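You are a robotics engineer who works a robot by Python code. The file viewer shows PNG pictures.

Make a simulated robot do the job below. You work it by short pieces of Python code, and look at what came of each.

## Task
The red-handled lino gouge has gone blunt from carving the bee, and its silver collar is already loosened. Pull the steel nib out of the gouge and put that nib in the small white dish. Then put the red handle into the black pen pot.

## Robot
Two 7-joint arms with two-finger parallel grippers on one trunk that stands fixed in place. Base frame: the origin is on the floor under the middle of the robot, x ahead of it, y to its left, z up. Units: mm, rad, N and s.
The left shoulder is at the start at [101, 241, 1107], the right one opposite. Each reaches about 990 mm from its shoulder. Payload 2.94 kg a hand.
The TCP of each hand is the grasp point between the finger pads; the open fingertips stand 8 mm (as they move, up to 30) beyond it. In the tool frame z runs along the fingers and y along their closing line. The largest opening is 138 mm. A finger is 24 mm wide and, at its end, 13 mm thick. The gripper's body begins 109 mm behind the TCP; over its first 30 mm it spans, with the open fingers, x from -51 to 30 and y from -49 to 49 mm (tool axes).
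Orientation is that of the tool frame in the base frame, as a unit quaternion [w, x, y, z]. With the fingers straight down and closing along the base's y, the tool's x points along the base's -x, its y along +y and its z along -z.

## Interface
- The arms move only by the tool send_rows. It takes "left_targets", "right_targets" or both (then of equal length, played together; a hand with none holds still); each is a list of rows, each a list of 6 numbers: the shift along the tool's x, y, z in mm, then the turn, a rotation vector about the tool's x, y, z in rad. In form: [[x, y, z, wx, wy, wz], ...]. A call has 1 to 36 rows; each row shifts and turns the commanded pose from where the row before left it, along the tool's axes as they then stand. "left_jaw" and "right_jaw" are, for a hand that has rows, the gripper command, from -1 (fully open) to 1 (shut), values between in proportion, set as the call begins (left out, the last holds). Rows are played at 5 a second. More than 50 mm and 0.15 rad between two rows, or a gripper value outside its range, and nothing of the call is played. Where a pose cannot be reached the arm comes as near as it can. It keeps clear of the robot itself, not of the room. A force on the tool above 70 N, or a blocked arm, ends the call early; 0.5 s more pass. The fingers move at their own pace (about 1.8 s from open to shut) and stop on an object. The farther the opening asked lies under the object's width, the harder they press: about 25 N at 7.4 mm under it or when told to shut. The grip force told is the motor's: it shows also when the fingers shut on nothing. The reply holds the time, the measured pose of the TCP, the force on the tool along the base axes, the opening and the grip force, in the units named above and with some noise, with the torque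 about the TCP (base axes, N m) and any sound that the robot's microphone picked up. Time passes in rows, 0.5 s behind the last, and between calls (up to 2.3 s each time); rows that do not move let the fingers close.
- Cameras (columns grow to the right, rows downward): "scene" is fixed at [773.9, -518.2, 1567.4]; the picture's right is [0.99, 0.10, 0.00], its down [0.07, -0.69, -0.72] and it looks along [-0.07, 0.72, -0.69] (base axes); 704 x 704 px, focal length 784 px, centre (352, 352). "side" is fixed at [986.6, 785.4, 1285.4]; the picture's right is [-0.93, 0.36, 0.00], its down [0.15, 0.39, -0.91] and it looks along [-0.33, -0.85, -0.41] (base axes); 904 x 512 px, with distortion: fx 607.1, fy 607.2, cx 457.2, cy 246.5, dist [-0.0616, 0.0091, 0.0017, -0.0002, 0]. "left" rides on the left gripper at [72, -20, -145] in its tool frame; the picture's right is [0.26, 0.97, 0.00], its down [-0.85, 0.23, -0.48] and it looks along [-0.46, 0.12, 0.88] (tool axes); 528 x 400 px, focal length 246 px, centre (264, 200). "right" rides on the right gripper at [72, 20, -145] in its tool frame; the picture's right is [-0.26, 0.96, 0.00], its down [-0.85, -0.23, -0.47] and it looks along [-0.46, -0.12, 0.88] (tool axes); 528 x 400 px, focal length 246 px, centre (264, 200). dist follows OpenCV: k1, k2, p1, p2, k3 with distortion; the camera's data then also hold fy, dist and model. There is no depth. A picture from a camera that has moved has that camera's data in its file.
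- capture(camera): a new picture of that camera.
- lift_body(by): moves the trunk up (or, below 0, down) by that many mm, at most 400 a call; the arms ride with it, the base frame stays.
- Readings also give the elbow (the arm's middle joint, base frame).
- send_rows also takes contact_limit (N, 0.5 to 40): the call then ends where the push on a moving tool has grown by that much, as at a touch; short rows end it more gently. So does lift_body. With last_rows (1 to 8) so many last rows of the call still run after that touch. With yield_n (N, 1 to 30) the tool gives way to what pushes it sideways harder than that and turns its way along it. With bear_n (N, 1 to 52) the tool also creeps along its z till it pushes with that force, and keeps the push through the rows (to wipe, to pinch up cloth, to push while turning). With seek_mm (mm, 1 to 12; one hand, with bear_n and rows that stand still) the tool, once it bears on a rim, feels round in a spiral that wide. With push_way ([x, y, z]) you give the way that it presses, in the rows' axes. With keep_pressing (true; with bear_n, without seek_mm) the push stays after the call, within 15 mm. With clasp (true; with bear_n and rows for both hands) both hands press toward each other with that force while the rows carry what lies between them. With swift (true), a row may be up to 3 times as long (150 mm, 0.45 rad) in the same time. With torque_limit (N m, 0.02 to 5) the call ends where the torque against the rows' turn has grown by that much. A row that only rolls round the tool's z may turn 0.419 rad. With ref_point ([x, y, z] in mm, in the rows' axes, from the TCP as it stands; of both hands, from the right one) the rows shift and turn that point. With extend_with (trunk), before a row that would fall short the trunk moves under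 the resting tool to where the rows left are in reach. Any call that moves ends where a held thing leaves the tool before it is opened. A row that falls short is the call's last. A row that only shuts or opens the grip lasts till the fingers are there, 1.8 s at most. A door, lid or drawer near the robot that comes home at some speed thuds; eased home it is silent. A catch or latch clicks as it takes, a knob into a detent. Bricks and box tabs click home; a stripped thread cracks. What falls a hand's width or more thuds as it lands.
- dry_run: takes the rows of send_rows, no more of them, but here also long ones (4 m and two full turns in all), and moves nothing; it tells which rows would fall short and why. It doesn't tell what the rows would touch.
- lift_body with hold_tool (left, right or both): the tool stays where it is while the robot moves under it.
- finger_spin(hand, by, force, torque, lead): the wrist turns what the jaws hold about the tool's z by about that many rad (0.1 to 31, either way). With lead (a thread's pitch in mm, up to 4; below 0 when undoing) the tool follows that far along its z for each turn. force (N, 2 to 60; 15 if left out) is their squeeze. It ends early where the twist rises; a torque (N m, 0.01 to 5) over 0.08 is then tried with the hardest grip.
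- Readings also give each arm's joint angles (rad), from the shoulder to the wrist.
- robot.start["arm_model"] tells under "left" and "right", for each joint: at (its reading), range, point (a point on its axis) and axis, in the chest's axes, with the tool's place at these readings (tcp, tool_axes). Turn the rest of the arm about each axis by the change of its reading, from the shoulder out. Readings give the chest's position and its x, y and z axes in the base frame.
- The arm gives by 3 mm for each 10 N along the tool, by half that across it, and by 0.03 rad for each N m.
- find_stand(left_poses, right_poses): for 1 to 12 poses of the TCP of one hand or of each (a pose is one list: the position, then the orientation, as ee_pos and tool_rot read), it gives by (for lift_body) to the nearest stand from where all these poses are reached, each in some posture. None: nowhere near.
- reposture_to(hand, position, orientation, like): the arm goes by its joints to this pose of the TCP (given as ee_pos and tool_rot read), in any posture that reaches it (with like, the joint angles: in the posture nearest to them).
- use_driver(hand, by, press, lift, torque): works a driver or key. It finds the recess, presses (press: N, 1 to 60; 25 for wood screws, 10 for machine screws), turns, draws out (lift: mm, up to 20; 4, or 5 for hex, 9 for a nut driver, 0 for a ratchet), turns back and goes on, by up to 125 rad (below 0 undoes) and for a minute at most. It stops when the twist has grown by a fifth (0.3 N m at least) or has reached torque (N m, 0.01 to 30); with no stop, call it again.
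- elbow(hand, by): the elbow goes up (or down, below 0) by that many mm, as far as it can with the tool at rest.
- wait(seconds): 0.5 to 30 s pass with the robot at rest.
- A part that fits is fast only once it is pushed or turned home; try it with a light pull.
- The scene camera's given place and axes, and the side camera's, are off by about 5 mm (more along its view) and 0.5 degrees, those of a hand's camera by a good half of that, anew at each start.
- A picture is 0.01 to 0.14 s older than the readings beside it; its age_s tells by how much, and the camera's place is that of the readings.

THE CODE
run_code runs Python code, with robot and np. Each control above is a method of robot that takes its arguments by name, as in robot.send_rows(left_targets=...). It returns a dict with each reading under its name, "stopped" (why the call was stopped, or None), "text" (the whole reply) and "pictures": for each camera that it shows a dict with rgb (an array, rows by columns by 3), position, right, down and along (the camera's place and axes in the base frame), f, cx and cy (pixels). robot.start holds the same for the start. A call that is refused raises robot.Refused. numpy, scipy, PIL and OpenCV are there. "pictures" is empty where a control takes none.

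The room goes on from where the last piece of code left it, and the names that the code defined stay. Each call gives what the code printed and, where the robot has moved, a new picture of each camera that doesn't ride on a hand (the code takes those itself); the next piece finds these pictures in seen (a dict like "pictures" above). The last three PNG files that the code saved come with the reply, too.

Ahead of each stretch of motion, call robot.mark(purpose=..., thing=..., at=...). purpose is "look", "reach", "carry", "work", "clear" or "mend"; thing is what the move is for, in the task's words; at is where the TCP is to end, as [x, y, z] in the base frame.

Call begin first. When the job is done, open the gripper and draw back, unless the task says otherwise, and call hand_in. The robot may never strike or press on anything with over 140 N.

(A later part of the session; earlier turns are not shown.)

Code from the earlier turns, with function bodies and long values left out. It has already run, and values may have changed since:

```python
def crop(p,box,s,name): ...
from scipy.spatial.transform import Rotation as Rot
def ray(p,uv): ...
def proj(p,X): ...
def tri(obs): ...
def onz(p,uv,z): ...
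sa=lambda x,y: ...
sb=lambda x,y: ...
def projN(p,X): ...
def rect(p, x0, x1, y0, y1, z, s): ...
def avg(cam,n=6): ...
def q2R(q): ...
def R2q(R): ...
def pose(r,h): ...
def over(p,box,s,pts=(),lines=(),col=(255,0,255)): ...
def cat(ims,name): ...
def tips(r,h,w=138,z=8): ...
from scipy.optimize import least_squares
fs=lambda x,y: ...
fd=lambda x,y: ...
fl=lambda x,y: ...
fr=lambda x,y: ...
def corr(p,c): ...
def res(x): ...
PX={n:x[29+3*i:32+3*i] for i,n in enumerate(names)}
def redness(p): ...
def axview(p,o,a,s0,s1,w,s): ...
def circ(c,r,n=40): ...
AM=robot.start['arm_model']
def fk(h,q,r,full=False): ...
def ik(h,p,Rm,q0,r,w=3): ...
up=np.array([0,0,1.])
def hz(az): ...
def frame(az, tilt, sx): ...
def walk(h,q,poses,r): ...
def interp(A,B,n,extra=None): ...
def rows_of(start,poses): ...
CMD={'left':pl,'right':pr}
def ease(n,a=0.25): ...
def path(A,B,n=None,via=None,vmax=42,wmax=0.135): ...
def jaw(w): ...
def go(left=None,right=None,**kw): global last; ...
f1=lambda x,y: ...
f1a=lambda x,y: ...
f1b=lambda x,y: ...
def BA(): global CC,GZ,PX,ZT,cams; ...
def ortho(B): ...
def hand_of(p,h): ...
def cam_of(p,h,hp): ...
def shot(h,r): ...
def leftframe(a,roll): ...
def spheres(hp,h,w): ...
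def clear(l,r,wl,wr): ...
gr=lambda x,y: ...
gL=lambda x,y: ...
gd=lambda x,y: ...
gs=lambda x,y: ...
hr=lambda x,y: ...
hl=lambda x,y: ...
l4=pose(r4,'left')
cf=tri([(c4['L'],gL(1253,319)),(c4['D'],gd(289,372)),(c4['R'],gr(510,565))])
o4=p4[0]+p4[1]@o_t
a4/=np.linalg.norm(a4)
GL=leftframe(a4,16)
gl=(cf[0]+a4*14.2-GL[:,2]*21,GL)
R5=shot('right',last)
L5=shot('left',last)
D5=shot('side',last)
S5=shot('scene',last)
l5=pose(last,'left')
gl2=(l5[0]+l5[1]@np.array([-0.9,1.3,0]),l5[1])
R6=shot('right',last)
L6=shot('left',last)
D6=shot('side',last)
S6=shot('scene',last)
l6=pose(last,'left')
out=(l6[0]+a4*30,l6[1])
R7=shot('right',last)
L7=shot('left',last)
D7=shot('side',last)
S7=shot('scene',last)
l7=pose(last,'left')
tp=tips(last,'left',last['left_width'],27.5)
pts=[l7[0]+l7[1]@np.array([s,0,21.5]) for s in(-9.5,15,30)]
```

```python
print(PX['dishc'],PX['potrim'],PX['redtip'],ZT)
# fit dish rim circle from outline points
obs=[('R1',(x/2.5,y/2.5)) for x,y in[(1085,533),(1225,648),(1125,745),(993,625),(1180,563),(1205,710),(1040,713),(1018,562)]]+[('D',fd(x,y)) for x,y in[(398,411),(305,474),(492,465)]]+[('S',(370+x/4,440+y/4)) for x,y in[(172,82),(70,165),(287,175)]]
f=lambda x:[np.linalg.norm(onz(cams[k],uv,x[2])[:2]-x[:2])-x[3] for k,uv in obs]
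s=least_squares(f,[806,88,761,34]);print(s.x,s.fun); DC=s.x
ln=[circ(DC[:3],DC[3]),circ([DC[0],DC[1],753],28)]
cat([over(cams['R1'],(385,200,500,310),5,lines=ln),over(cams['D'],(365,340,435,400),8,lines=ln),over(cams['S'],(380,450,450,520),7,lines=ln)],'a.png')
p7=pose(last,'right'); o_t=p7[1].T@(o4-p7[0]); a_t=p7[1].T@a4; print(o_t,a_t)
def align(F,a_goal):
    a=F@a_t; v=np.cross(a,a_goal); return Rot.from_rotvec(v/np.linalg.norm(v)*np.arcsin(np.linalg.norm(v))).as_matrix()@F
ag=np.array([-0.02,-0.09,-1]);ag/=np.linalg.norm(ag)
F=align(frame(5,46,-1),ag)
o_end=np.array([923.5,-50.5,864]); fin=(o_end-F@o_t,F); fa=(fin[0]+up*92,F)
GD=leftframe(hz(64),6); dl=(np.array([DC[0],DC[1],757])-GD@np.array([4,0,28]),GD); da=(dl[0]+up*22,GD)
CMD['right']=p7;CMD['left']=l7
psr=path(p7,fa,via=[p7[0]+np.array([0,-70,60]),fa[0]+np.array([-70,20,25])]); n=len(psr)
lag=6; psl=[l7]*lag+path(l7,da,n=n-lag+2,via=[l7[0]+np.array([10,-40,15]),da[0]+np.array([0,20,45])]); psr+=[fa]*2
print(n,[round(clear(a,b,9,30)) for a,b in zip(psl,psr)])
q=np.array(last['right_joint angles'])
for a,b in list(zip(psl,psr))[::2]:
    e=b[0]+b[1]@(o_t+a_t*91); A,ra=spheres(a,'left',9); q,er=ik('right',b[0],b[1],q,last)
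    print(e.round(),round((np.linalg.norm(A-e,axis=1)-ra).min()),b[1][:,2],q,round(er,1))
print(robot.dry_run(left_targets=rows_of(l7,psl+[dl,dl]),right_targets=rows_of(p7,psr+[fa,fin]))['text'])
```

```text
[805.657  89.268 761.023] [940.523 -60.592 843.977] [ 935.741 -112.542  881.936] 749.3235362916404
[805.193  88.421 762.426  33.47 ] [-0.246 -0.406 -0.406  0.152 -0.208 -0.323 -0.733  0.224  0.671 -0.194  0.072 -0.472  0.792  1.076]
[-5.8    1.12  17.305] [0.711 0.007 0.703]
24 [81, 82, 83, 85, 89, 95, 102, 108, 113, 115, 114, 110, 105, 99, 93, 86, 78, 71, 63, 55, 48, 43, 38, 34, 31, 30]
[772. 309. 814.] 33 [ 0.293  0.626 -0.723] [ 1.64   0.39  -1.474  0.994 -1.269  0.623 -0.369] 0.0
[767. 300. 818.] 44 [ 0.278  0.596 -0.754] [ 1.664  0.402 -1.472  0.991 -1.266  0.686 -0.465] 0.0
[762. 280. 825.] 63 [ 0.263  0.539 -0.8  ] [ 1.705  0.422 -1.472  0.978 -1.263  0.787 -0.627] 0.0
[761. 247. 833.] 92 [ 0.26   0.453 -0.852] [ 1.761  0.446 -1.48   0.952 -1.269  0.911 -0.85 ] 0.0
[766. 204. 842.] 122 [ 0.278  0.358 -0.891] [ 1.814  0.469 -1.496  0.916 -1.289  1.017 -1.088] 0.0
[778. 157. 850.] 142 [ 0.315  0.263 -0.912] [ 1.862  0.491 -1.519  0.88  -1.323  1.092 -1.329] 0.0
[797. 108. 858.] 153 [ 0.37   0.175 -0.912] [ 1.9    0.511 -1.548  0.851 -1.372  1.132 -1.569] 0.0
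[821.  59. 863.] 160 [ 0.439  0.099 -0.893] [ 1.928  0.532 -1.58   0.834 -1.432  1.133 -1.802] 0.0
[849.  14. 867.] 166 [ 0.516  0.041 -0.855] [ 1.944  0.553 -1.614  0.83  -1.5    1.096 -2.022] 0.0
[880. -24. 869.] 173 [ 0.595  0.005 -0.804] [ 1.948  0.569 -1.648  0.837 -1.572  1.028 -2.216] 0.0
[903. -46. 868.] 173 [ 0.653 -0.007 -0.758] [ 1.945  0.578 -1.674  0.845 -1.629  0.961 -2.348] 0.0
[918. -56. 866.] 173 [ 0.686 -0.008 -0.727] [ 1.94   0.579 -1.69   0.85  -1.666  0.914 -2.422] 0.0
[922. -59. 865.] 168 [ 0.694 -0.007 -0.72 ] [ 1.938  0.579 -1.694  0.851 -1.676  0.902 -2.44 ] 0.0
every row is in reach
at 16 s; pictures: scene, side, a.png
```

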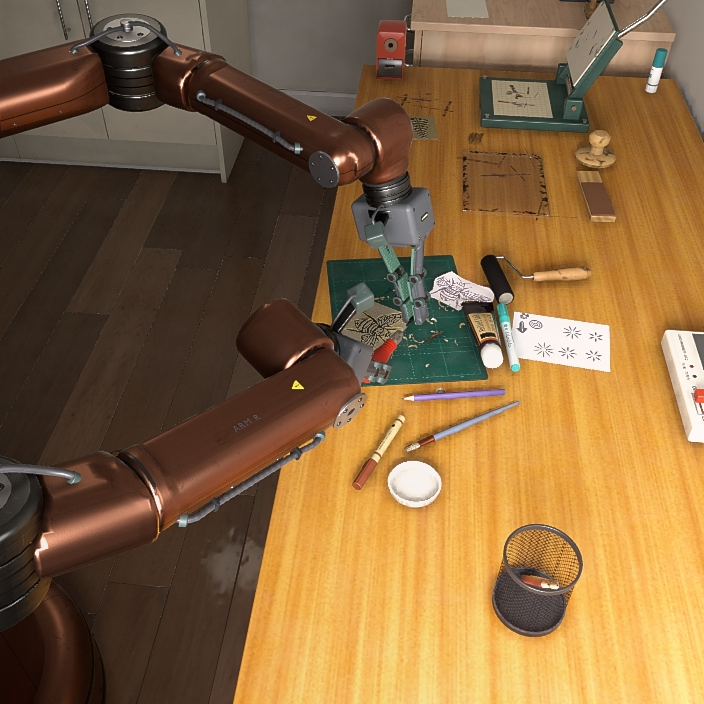

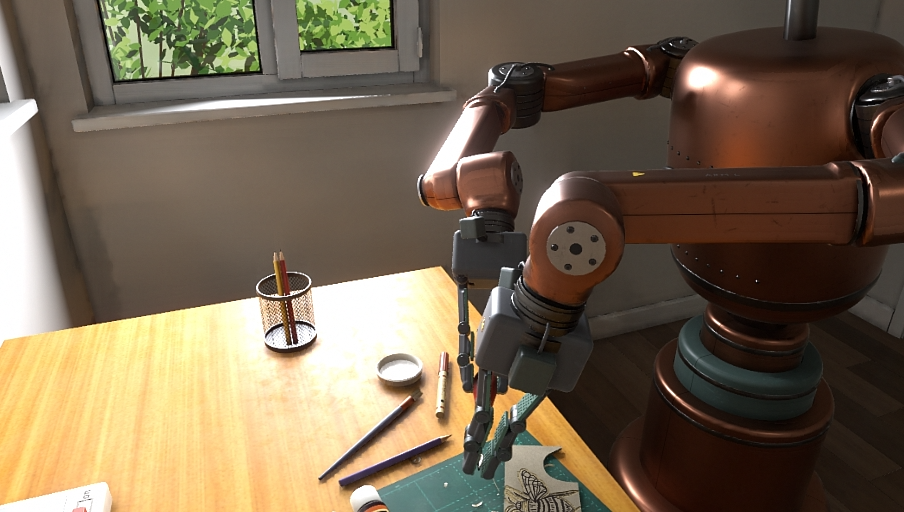

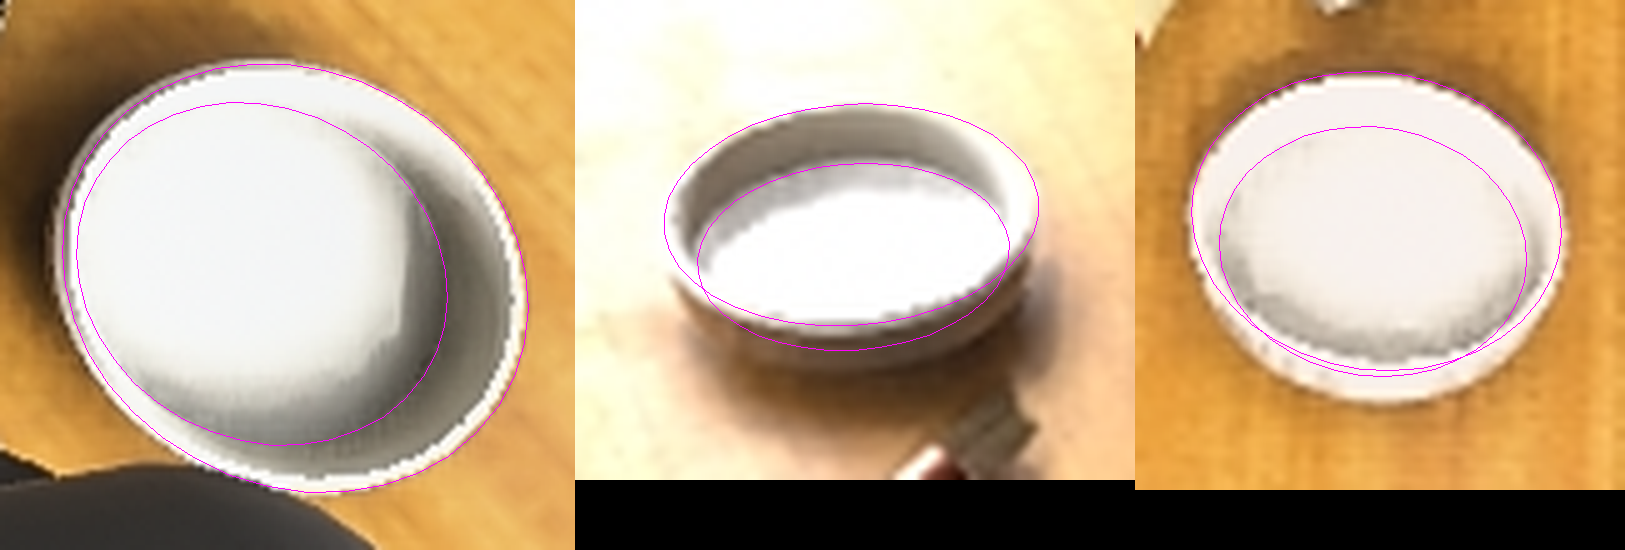

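```python
def axes(h,q,r):
    m=AM[h]; Rm=np.eye(3); out=[]
    for i in range(7):
        a=np.array(m['axis'][i]); a=a/np.linalg.norm(a); out.append(np.array(r['chest axes']).T@Rm@a)
        Rm=Rm@Rot.from_rotvec(a*(q[i]-m['at'][i])).as_matrix()
    return out
for h,ob in(('left',[(cams['S'],(322,169)),(cams['D'],(574,249))]),('right',[(cams['S'],(350,409)),(cams['D'],(515,178))])):
    q=last[h+'_joint angles']; w=fk(h,q,last,True)[2][5]; a=axes(h,q,last)[5]
    for c,uv in ob:
        s=least_squares(lambda s:proj(c,w+a*s[0])-uv,[0]); print(h,s.x,s.fun)
def body(h,q,hp,w):
    A,ra=spheres(hp,h,w); keep=ra<70; A=list(A[keep]);ra=list(ra[keep])
    pts=fk(h,q,last,True)[2]; a=axes(h,q,last)[5]; wr=pts[5]; el=pts[4]; sg=1 if h=='left' else -1
    for s in(-15,20,60): A.append(wr+a*s*sg); ra.append(52)
    for t in np.linspace(.1,1,7): A.append(wr+(el-wr)*t+a*sg*62*max(0,1-t*1.2)); ra.append(45)
    return np.array(A),np.array(ra)
def clear2(psl,psr,wl=9,wr=30):
    ql=np.array(last['left_joint angles']);qr=np.array(last['right_joint angles']);out=[]
    for a,b in zip(psl,psr):
        ql,e1=ik('left',a[0],a[1],ql,last);qr,e2=ik('right',b[0],b[1],qr,last)
        A,ra=body('left',ql,a,wl);B,rb_=body('right',qr,b,wr)
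        out.append(round((np.linalg.norm(A[:,None]-B[None],axis=2)-ra[:,None]-rb_[None]).min()))
    print(ql,qr,e1,e2); return out
print(clear2(psl+[dl],psr+[fa]))
GD=leftframe(hz(64)-up*np.tan(np.radians(9)),9); dl=(np.array([DC[0],DC[1],758.5])-GD@np.array([4,0,28]),GD); da=(dl[0]+up*20,GD)
Fa=align(frame(22,46,-1),ag); fa=(o_end+up*94-Fa@o_t,Fa)
psr=path(p7,fa,via=[p7[0]+np.array([0,-70,60]),fa[0]+np.array([-70,20,25])]); n=len(psr)
lag=6; psl=[l7]*lag+path(l7,da,n=n-lag+2,via=[l7[0]+np.array([10,-40,15]),da[0]+np.array([0,20,45])]); psr+=[fa]*2
print(n,clear2(psl+[dl],psr+[fa]))
print([(b[0]+b[1]@(o_t+a_t*91)).round().tolist() for b in psr[::3]])
print([(b[0]+b[1]@np.array([0,0,28])).round().tolist() for b in psl[::3]])
print(robot.dry_run(left_targets=rows_of(l7,psl+[dl]),right_targets=rows_of(p7,psr+[fa]))['text'])
```

```text
left [105.053] [0.219 0.333]
left [-40.37] [2.45  0.206]
right [-103.154] [ 0.219 -0.222]
right [31.133] [-0.131 -0.982]
[ 1.617  0.526 -1.38   1.015  1.559 -1.343  1.937] [ 1.937  0.58  -1.69   0.851 -1.679  0.903 -2.44 ] 0.0016794879326413896 1.3763025811855922e-12
[81, 82, 83, 85, 89, 95, 102, 107, 108, 107, 104, 98, 92, 86, 80, 74, 69, 64, 60, 55, 48, 39, 33, 30, 27, 26, 26]
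[ 1.572  0.589 -1.307  1.025  1.654 -1.284  1.861] [ 1.815  0.672 -1.496  0.851 -1.547  0.843 -2.927] 0.0016084951682828349 5.444251215763952e-12
26 [82, 82, 84, 86, 90, 97, 105, 113, 119, 122, 125, 126, 126, 126, 126, 126, 127, 125, 122, 118, 112, 105, 100, 96, 95, 94, 94, 94, 101]
[[772.0, 309.0, 814.0], [764.0, 295.0, 822.0], [757.0, 258.0, 834.0], [762.0, 200.0, 848.0], [781.0, 133.0, 859.0], [812.0, 64.0, 867.0], [854.0, 2.0, 871.0], [895.0, -41.0, 871.0], [918.0, -57.0, 868.0], [922.0, -59.0, 867.0]]
[[795.0, 349.0, 806.0], [795.0, 349.0, 806.0], [796.0, 347.0, 806.0], [798.0, 331.0, 810.0], [801.0, 289.0, 814.0], [804.0, 232.0, 815.0], [806.0, 175.0, 811.0], [807.0, 126.0, 800.0], [807.0, 98.0, 786.0], [807.0, 92.0, 778.0]]
every row is in reach
at 16 s; pictures: scene, side
```

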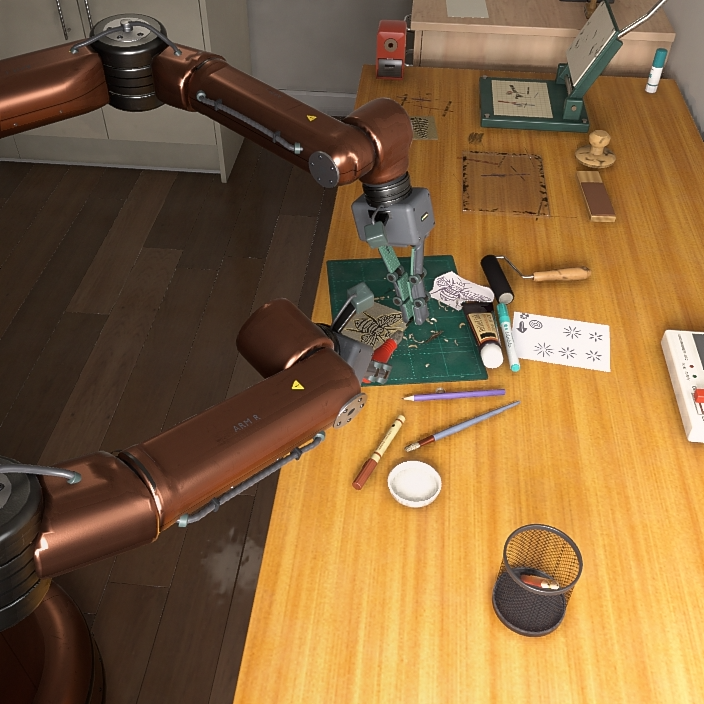

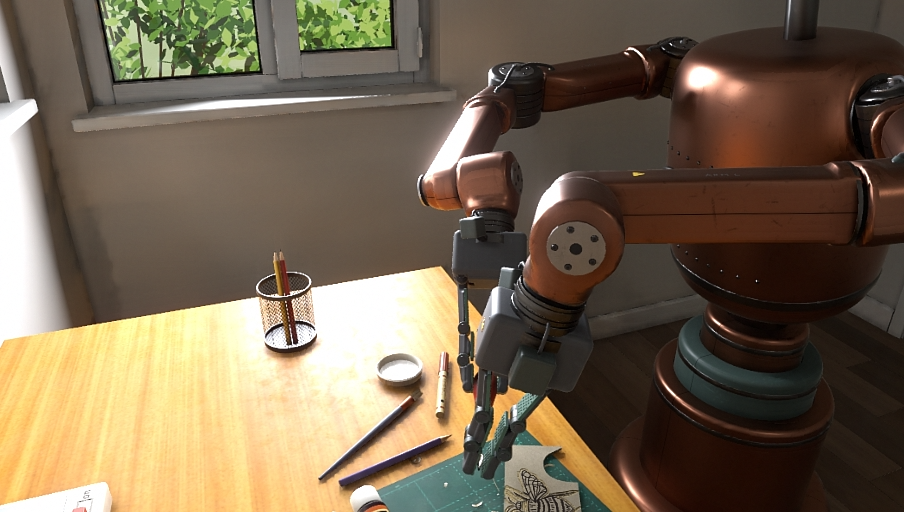

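```python
F=align(frame(6,46,-1),ag); fa=(o_end+up*94-F@o_t,F)
psr=path(p7,fa,via=[p7[0]+np.array([0,-70,60]),fa[0]+np.array([-70,20,25])]); n=len(psr)
lag=4; psl=[l7]*lag+path(l7,da,n=n-lag+1,via=[l7[0]+np.array([10,-40,15]),da[0]+np.array([0,20,45])]); psr+=[fa]
cl=clear2(psl+[dl],psr+[fa]); print(n,cl)
d=robot.dry_run(left_targets=rows_of(l7,psl+[dl]),right_targets=rows_of(p7,psr+[fa]))['text']; print(d)
if min(cl)>45 and d.startswith('every row'):
    robot.mark(purpose='carry',thing='steel nib to the small white dish',at=[float(v) for v in dl[0]])
    r8=go(left=psl,right=psr)
    R8=shot('right',last);L8=shot('left',last);D8=shot('side',last);S8=shot('scene',last)
    l8=pose(last,'left');p8=pose(last,'right');pot=PX['potrim']
    ln=[circ(DC[:3],DC[3]),circ([DC[0],DC[1],753],28),circ(pot,41),circ([pot[0],pot[1],752],38)]
    pts=[l8[0]+l8[1]@np.array([s,0,21.5]) for s in(-10.5,26.5)]+[p8[0]+p8[1]@(o_t+a_t*s) for s in(0,91)]
    cat([over(L8,(170,80,350,280),4,pts[:2],ln[:2]),over(R8,(170,20,350,220),4,pts[2:],ln[2:])],'a.png')
    cat([over(D8,(230,150,460,410),3.5,pts,ln),over(S8,(370,400,600,660),3.5,pts,ln)],'b.png')
```

```text
[ 1.572  0.589 -1.307  1.025  1.654 -1.284  1.861] [ 1.933  0.588 -1.679  0.854 -1.673  0.899 -2.466] 0.001608580888403089 1.2260761956224938e-09
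24 [82, 82, 83, 85, 87, 91, 95, 98, 95, 90, 86, 81, 77, 74, 71, 70, 69, 70, 68, 65, 64, 63, 64, 65, 64, 67]
every row is in reach
left pos [804.6  98.3 805.9] err [-0.284  0.52   0.711] roterr [ 0.004  0.004 -0.005]
right pos [908.7 -52.6 966.5] err [ 1.216 -0.086 -0.091] roterr [ 0.    -0.002  0.001]
stopped None t 22.2
  left F [0.5, -1.1, 0.6] T [0.03, 0.0, 0.03] w 8.7 g 25.0
  right F [0.9, 0.7, 0.3] T [-0.01, 0.03, 0.01] w 30.1 g 26.0
  > left joints allow a turn about the tool's z of: [4.712, -1.047]
  > right joints allow a turn about the tool's z of: [5.411, -0.524]
at 22 s; pictures: scene, side, a.png, b.png
```

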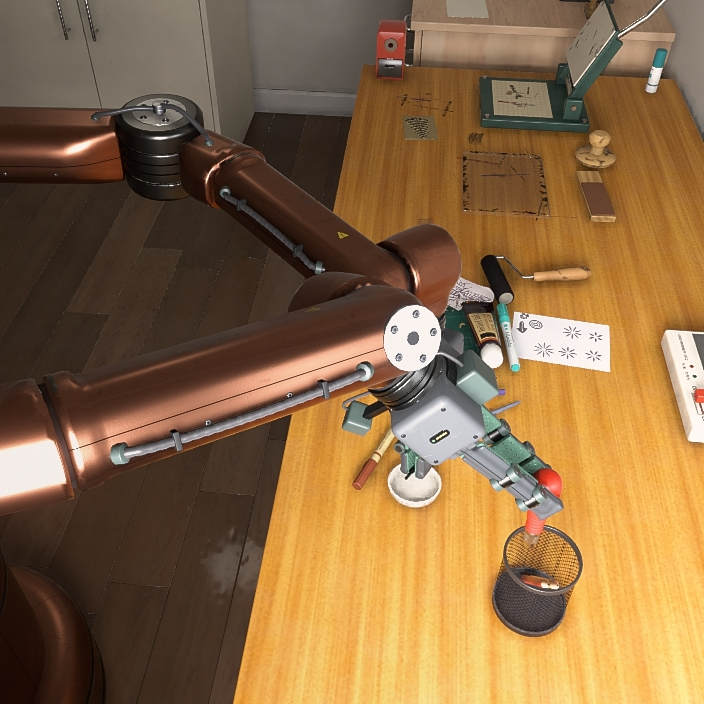

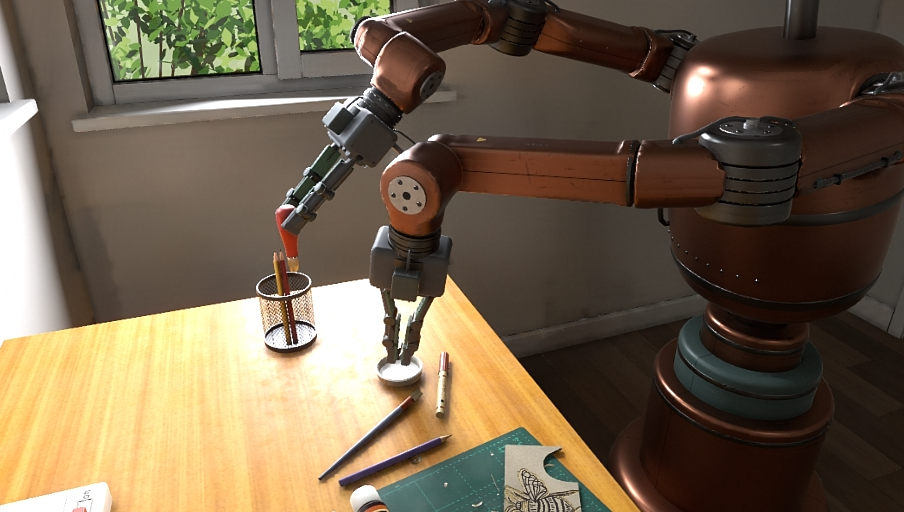

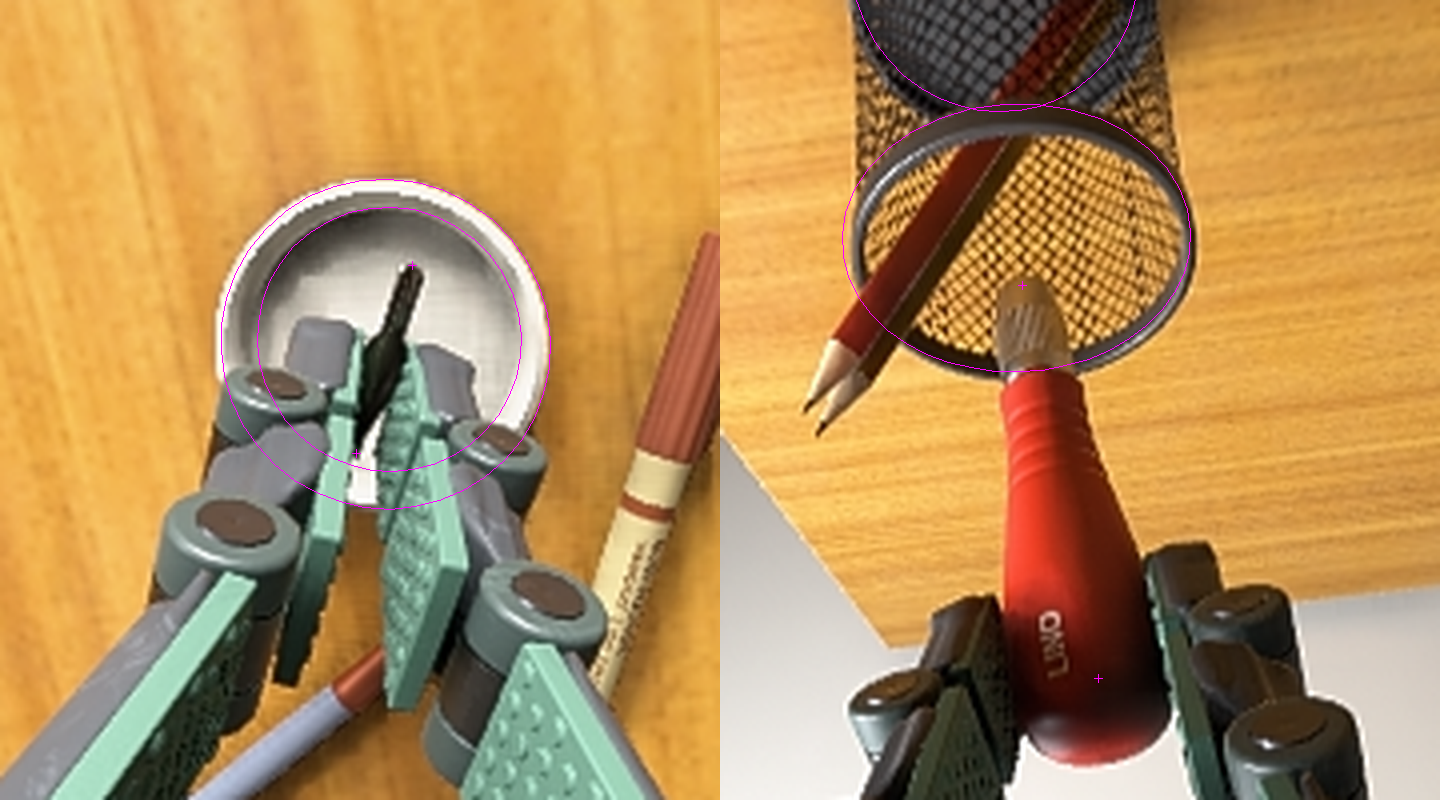

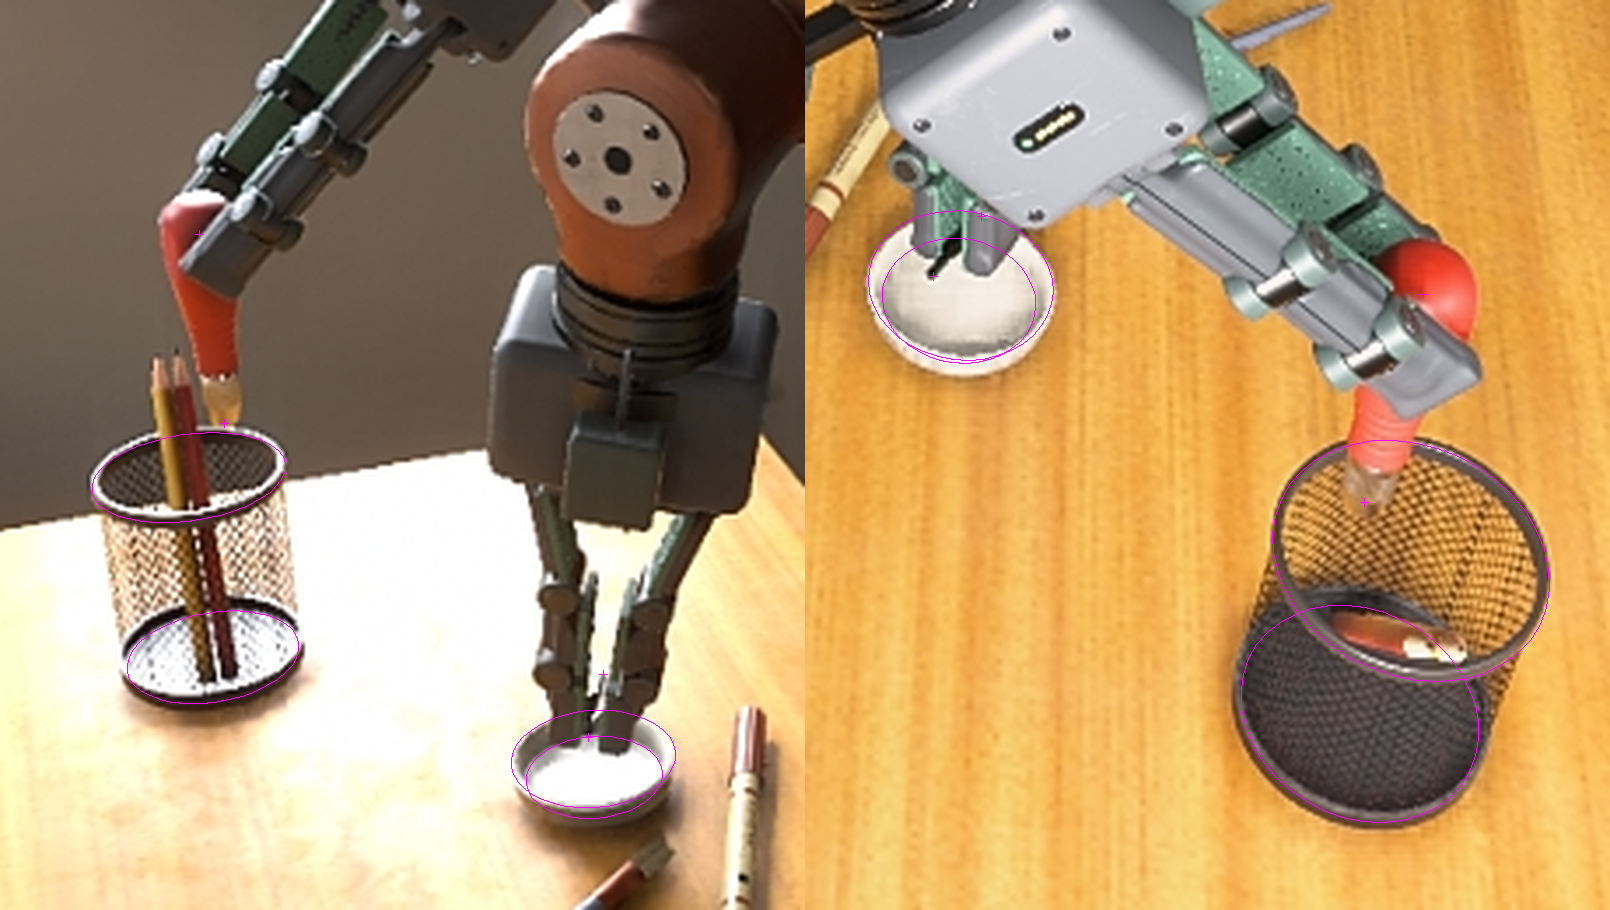

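```python
GD=leftframe(hz(64)-up*np.tan(np.radians(7)),5); dl=(np.array([DC[0],DC[1],758.0])-GD@np.array([4,0,28]),GD)
CMD['left']=l8
ps=path(l8,dl,n=5); cl=clear2(ps,[p8]*5); print(cl,(dl[0]+GD@np.array([-11,20,28.5]))[2])
robot.mark(purpose='carry',thing='steel nib to the small white dish',at=[float(v) for v in dl[0]])
r9=go(left=ps,contact_limit=4)
l9=pose(last,'left'); c=l9[0]+l9[1]@np.array([8,0,21.5]); print('nib centre',c)
if r9['stopped'] is None and np.linalg.norm(c[:2]-DC[:2])<7 and c[2]<769:
    robot.mark(purpose='clear',thing='steel nib in the small white dish',at=[float(v) for v in dl[0]])
    r10=go(left=[CMD['left']],left_jaw=jaw(16))
L9=shot('left',last);D9=shot('side',last);S9=shot('scene',last)
cat([over(L9,(190,100,330,260),4),over(D9,(360,320,440,400),6),over(S9,(375,440,455,520),6)],'a.png')
```

```text
[ 1.604  0.501 -1.314  0.872  1.659 -1.37   1.8  ] [ 1.932  0.58  -1.682  0.84  -1.668  0.895 -2.474] 0.004226449129836081 4.4222604003998655e-12
[61, 56, 51, 47, 45] 753.947453300832
left pos [805.7  95.9 785.2] err [-0.53  -0.214  0.002] roterr [-0.002 -0.     0.001]
stopped None t 23.8
  left F [-0.2, -0.3, -0.3] T [0.02, 0.03, -0.01] w 8.7 g 25.0
  right F [-0.4, 0.0, 0.4] T [0.01, -0.01, -0.04] w 30.1 g 24.7
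  > left joints allow a turn about the tool's z of: [4.712, -1.222]
nib centre [802.77   85.56  764.933]
left pos [805.6  96.  785.3] err [-0.63  -0.114  0.102] roterr [-0.001 -0.002  0.001]
stopped None t 24.5
  left F [1.0, 0.3, 0.6] T [0.02, -0.01, 0.01] w 15.7 g 0.1
  right F [0.1, -0.4, -0.4] T [0.02, 0.01, -0.02] w 30.1 g 25.0
  > left joints allow a turn about the tool's z of: [4.712, -1.222]
at 25 s; pictures: scene, side, a.png
```

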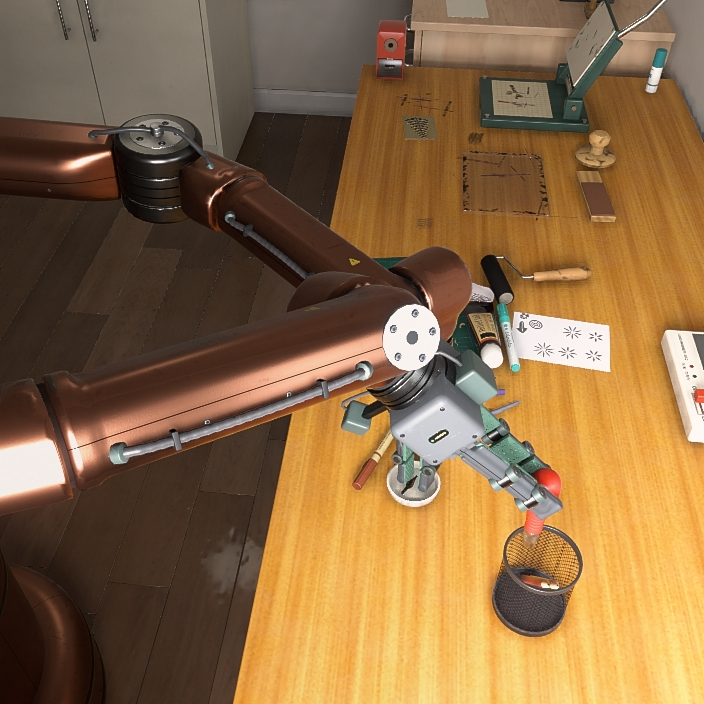

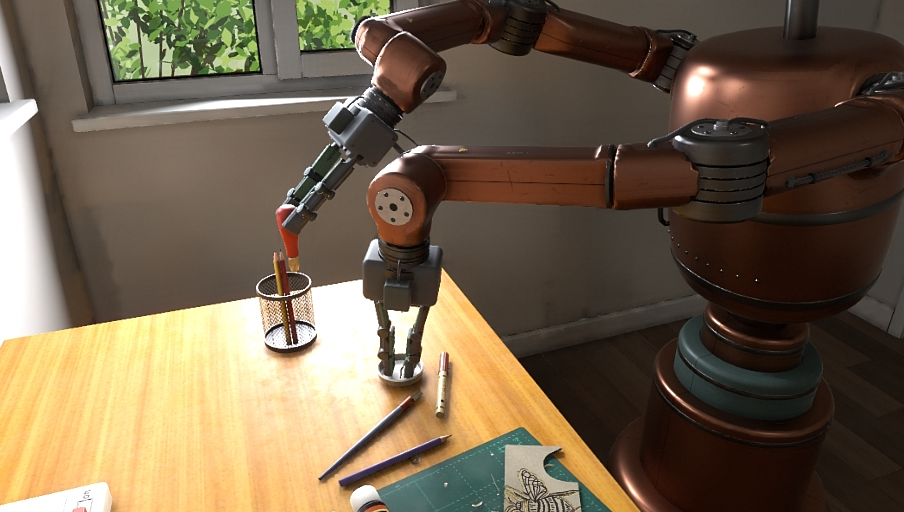

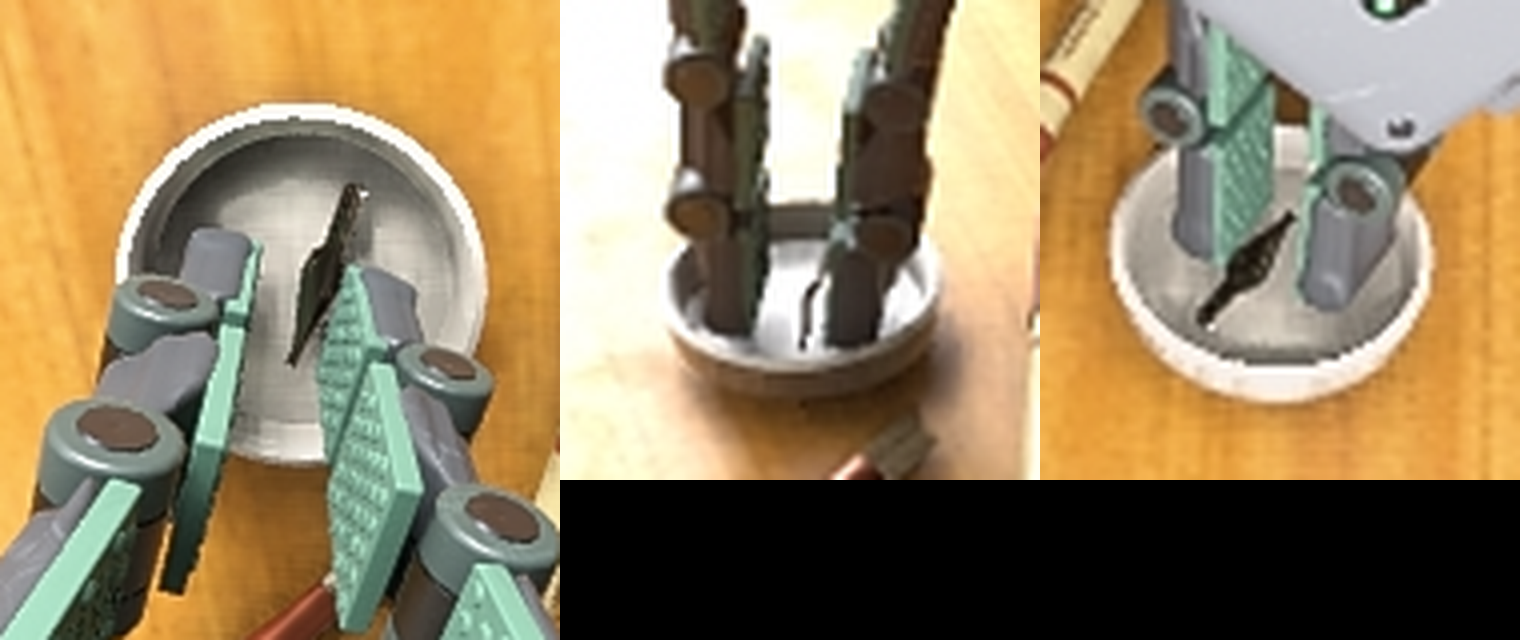

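```python
R9=shot('right',last); p9=pose(last,'right')
k8=lambda x,y:(170+(x-720)/4,20+y/4)
rt=tri([(R8,k8(803,414)),(cams['S'],(370+716/4,440+578/4)),(cams['D'],(230+202/4,235+58/4))]); print('red tip',rt)
yt=tri([(R8,k8(817,437)),(cams['S'],(370+745/4,440+580/4)),(cams['D'],(230+179/4,235+62/4))]); print('yellow tip',yt)
# red pencil: intersect the planes of its image lines
def plane(p,a,b): o,d1=ray(p,a);_,d2=ray(p,b); n=np.cross(d1,d2); n/=np.linalg.norm(n); return n,n@o
A=[plane(R8,k8(845,350),k8(1062,12)),plane(cams['D'],(230+208/4,235+100/4),(230+262/4,235+430/4))]
pen=lambda z:np.linalg.solve(np.array([A[0][0],A[1][0],up]),[A[0][1],A[1][1],z])
print([pen(z) for z in(756,795,844,880)])
ce=tri([(R8,k8(1023,284)),(D8,(230+225/3.5,150+425/3.5)),(S8,(370+(1366-805)/3.5,400+503/3.5))]); print('collar end',ce,p8[0]+p8[1]@(o_t+a_t*91))
pot=np.array([941,-59.5,843.5])
ln=[circ(pot,40.5),circ(pot+up*.5,37.5),circ([pot[0],pot[1],750],40),[pen(756),pen(882)]]
cat([over(R9,(170,0,320,150),5,[],ln),over(D9,(245,235,335,360),6,[],ln)],'a.png')
```

```text
red tip (array([ 935.967, -112.063,  882.004]), [array([-0.5, -0.7]), array([ 0.4, -0.5]), array([-0.1, -0.1])])
yellow tip (array([ 944.029, -111.783,  882.066]), [array([-0.6, -1.2]), array([ 1.6, -0.5]), array([ 0.4, -0.3])])
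[array([936.369, -34.865, 756.   ]), array([936.316, -58.437, 795.   ]), array([936.249, -88.054, 844.   ]), array([ 936.2  , -109.813,  880.   ])]
collar end (array([923.403, -58.443, 866.696]), [array([ 0.2, -0. ]), array([-0.2, -0.1]), array([-0.3,  0.1])]) [923.101 -58.726 867.321]
at 25 s; pictures: a.png
```

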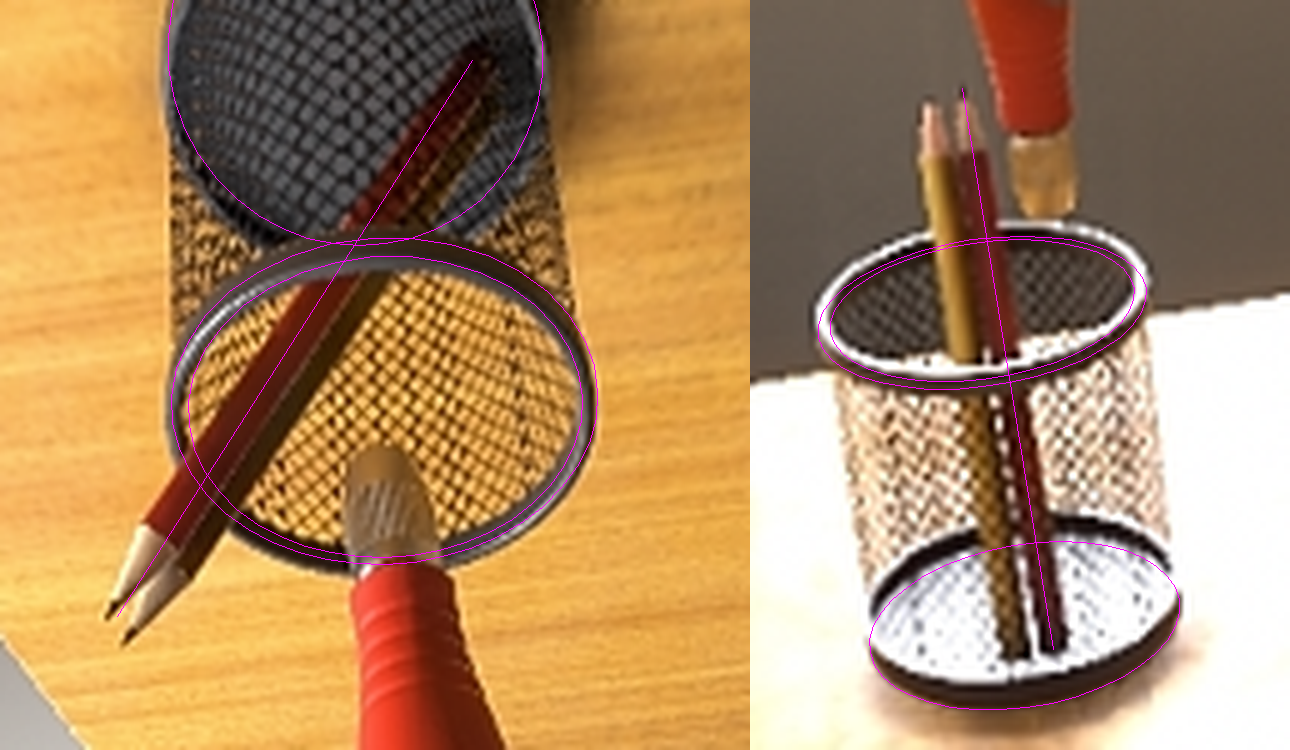

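```python
l10=pose(last,'left'); CMD['left']=l10; CMD['right']=p9
lu=(l10[0]-l10[1][:,2]*35,l10[1]); lp=(np.array([740,270,920.]),l10[1])
ag2=np.array([-0.02,-0.04,-1]);ag2/=np.linalg.norm(ag2)
F2=align(frame(4,46,-1),ag2); fin=(np.array([922.5,-53,872.5])-F2@o_t,F2)
print('lowest finger corners',[fin[0]+F2@np.array([12,y,30]) for y in(-32,32)],'collar',fin[0]+F2@(o_t+a_t*91))
psl=path(lu,lp,n=11,via=[lu[0]+np.array([-5,30,50])]); psr=[p9]+path(p9,fin,n=10)
cl=clear2([lu]+psl,[p9]+psr,60); print(cl)
d=robot.dry_run(left_targets=rows_of(l10,[lu]+psl),right_targets=rows_of(p9,[p9]+psr))['text']; print(d)
if min(cl)>30 and d.startswith('every row'):
    robot.mark(purpose='clear',thing='steel nib in the small white dish',at=[float(v) for v in lu[0]])
    r11=go(left=path(l10,lu,n=3))
    if r11['stopped'] is None:
        robot.mark(purpose='carry',thing='red handle into the black pen pot',at=[float(v) for v in fin[0]])
        r12=go(left=psl,right=psr,left_jaw=-1)
    R12=shot('right',last);D12=shot('side',last);S12=shot('scene',last)
    cat([over(R12,(170,20,370,240),3),over(D12,(240,220,350,360),5),over(S12,(470,490,600,650),4)],'a.png')
```

```text
lowest finger corners [array([920.918, -87.264, 852.539]), array([916.427, -23.489, 849.614])] collar [920.682 -56.636 781.591]
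[ 1.628  1.043 -1.226  1.381  1.778 -1.53   1.821] [ 1.838  0.555 -1.728  0.868 -1.75   0.787 -2.312] 0.0015263193572105658 0.0006436978297118234
[48, 50, 53, 55, 63, 77, 96, 116, 137, 162, 181, 191]
every row is in reach
left pos [803.9 100.1 820.6] err [-0.752 -1.076  0.698] roterr [0. 0. 0.]
stopped None t 25.7
  left F [-0.3, -0.3, -0.1] T [0.03, 0.01, 0.03] w 15.7 g 0.0
  right F [0.0, 0.5, -0.8] T [0.04, -0.01, -0.05] w 30.1 g 24.9
  > left joints allow a turn about the tool's z of: [4.712, -1.222]
left pos [740.6 271.5 920.4] err [0.6 1.5 0.4] roterr [-0.001 -0.003  0.   ]
right pos [906.3 -54.9 881.2] err [-0.097 -0.03   0.24 ] roterr [-0.001  0.003 -0.003]
stopped None t 28.5
  left F [0.1, 0.5, 0.6] T [0.0, 0.02, 0.0] w 137.8 g 0.1
  right F [-0.9, 0.7, 0.2] T [-0.02, 0.0, -0.01] w 30.1 g 24.9
  > left joints allow a turn about the tool's z of: [4.712, -1.222]
  > right joints allow a turn about the tool's z of: [5.411, -0.698]
at 29 s; pictures: scene, side, a.png
```

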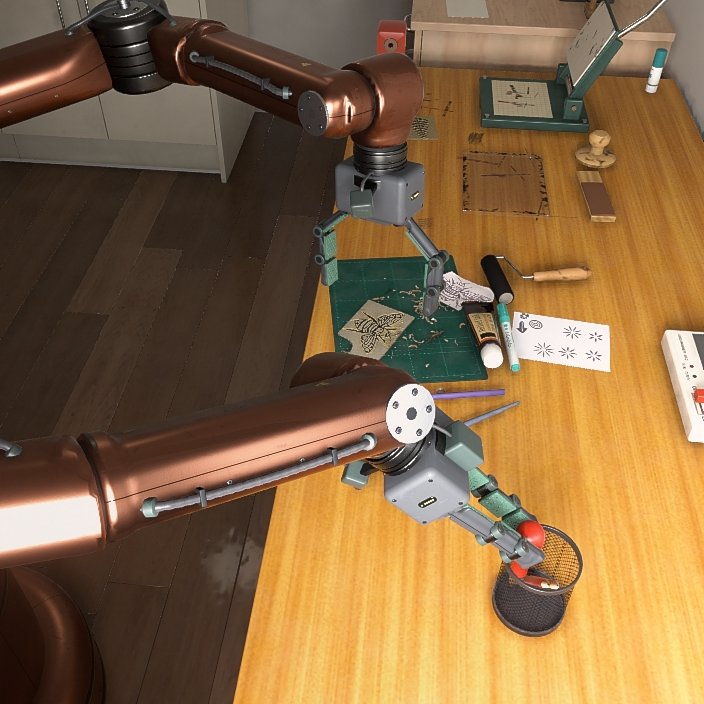

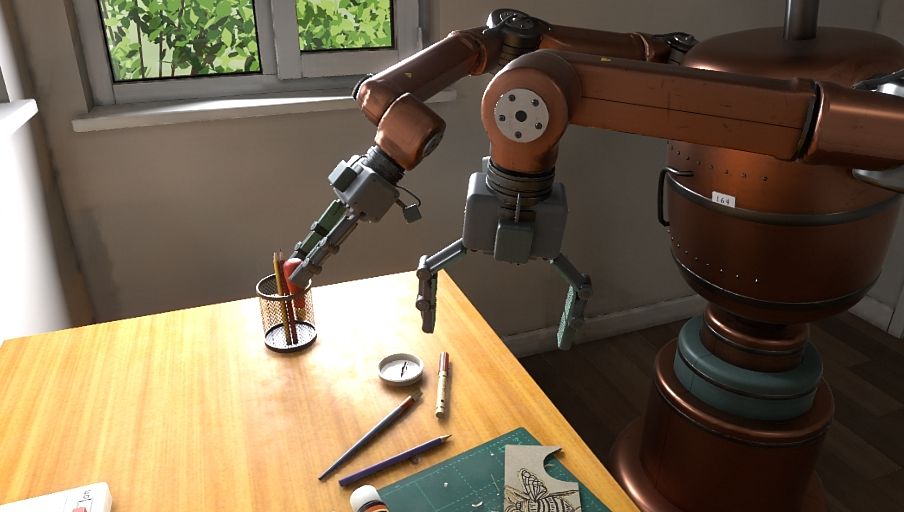

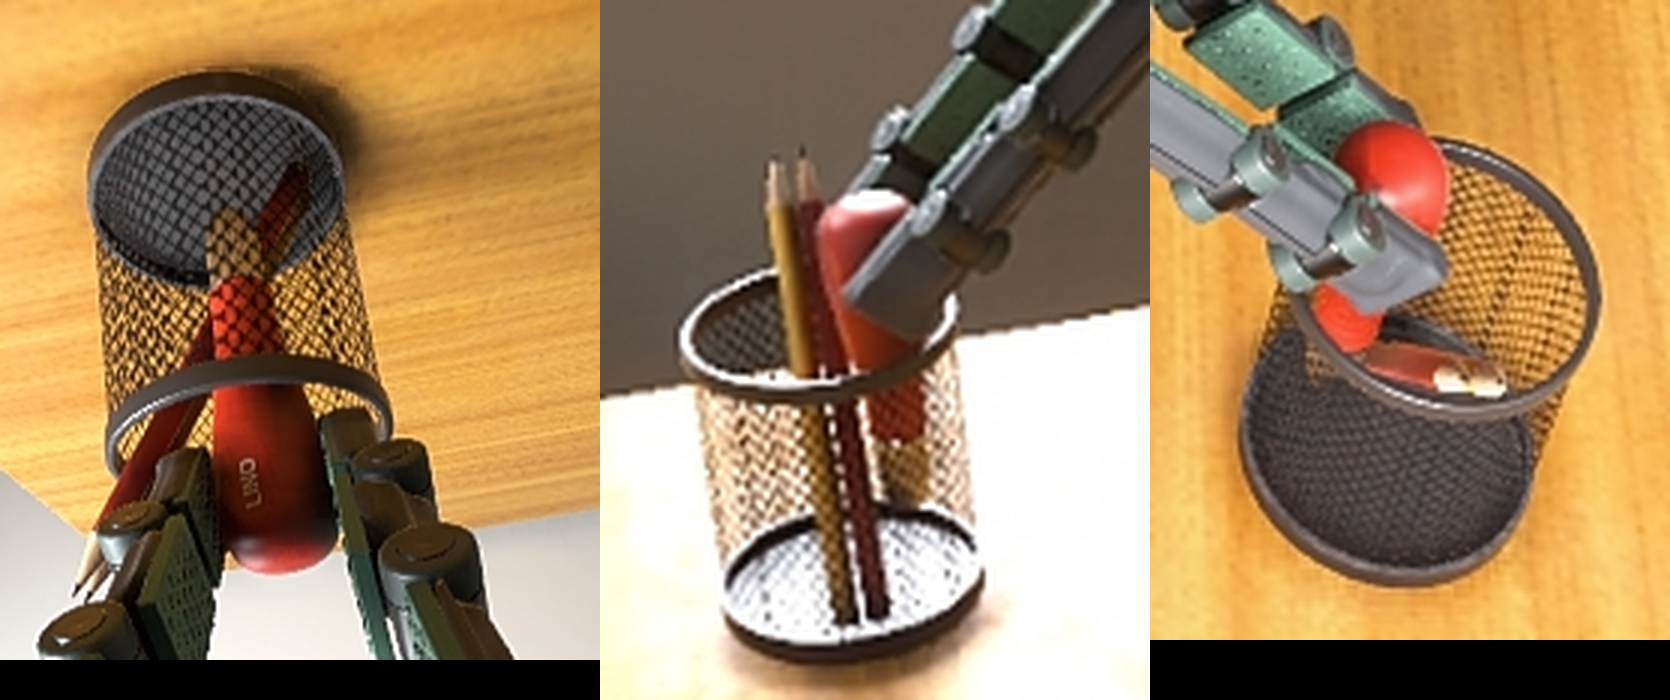

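```python
robot.mark(purpose='clear',thing='red handle in the black pen pot',at=[float(v) for v in fin[0]])
r13=go(right=[CMD['right']],right_jaw=jaw(39))
R13=shot('right',last);D13=shot('side',last);S13=shot('scene',last)
cat([over(R13,(170,20,370,240),3),over(D13,(240,220,350,360),5),over(S13,(470,490,600,650),4)],'a.png')
```

```text
right pos [906.2 -54.5 881. ] err [-0.197  0.37   0.04 ] roterr [-0.001  0.004 -0.003]
stopped None t 29.6
  left F [-0.2, 0.6, 0.3] T [-0.01, 0.01, 0.02] w 137.8 g 0.0
  right F [0.7, -0.8, 0.1] T [-0.01, -0.02, 0.0] w 38.8 g 0.1
  > right joints allow a turn about the tool's z of: [5.411, -0.698]
at 30 s; pictures: scene, side, a.png
```

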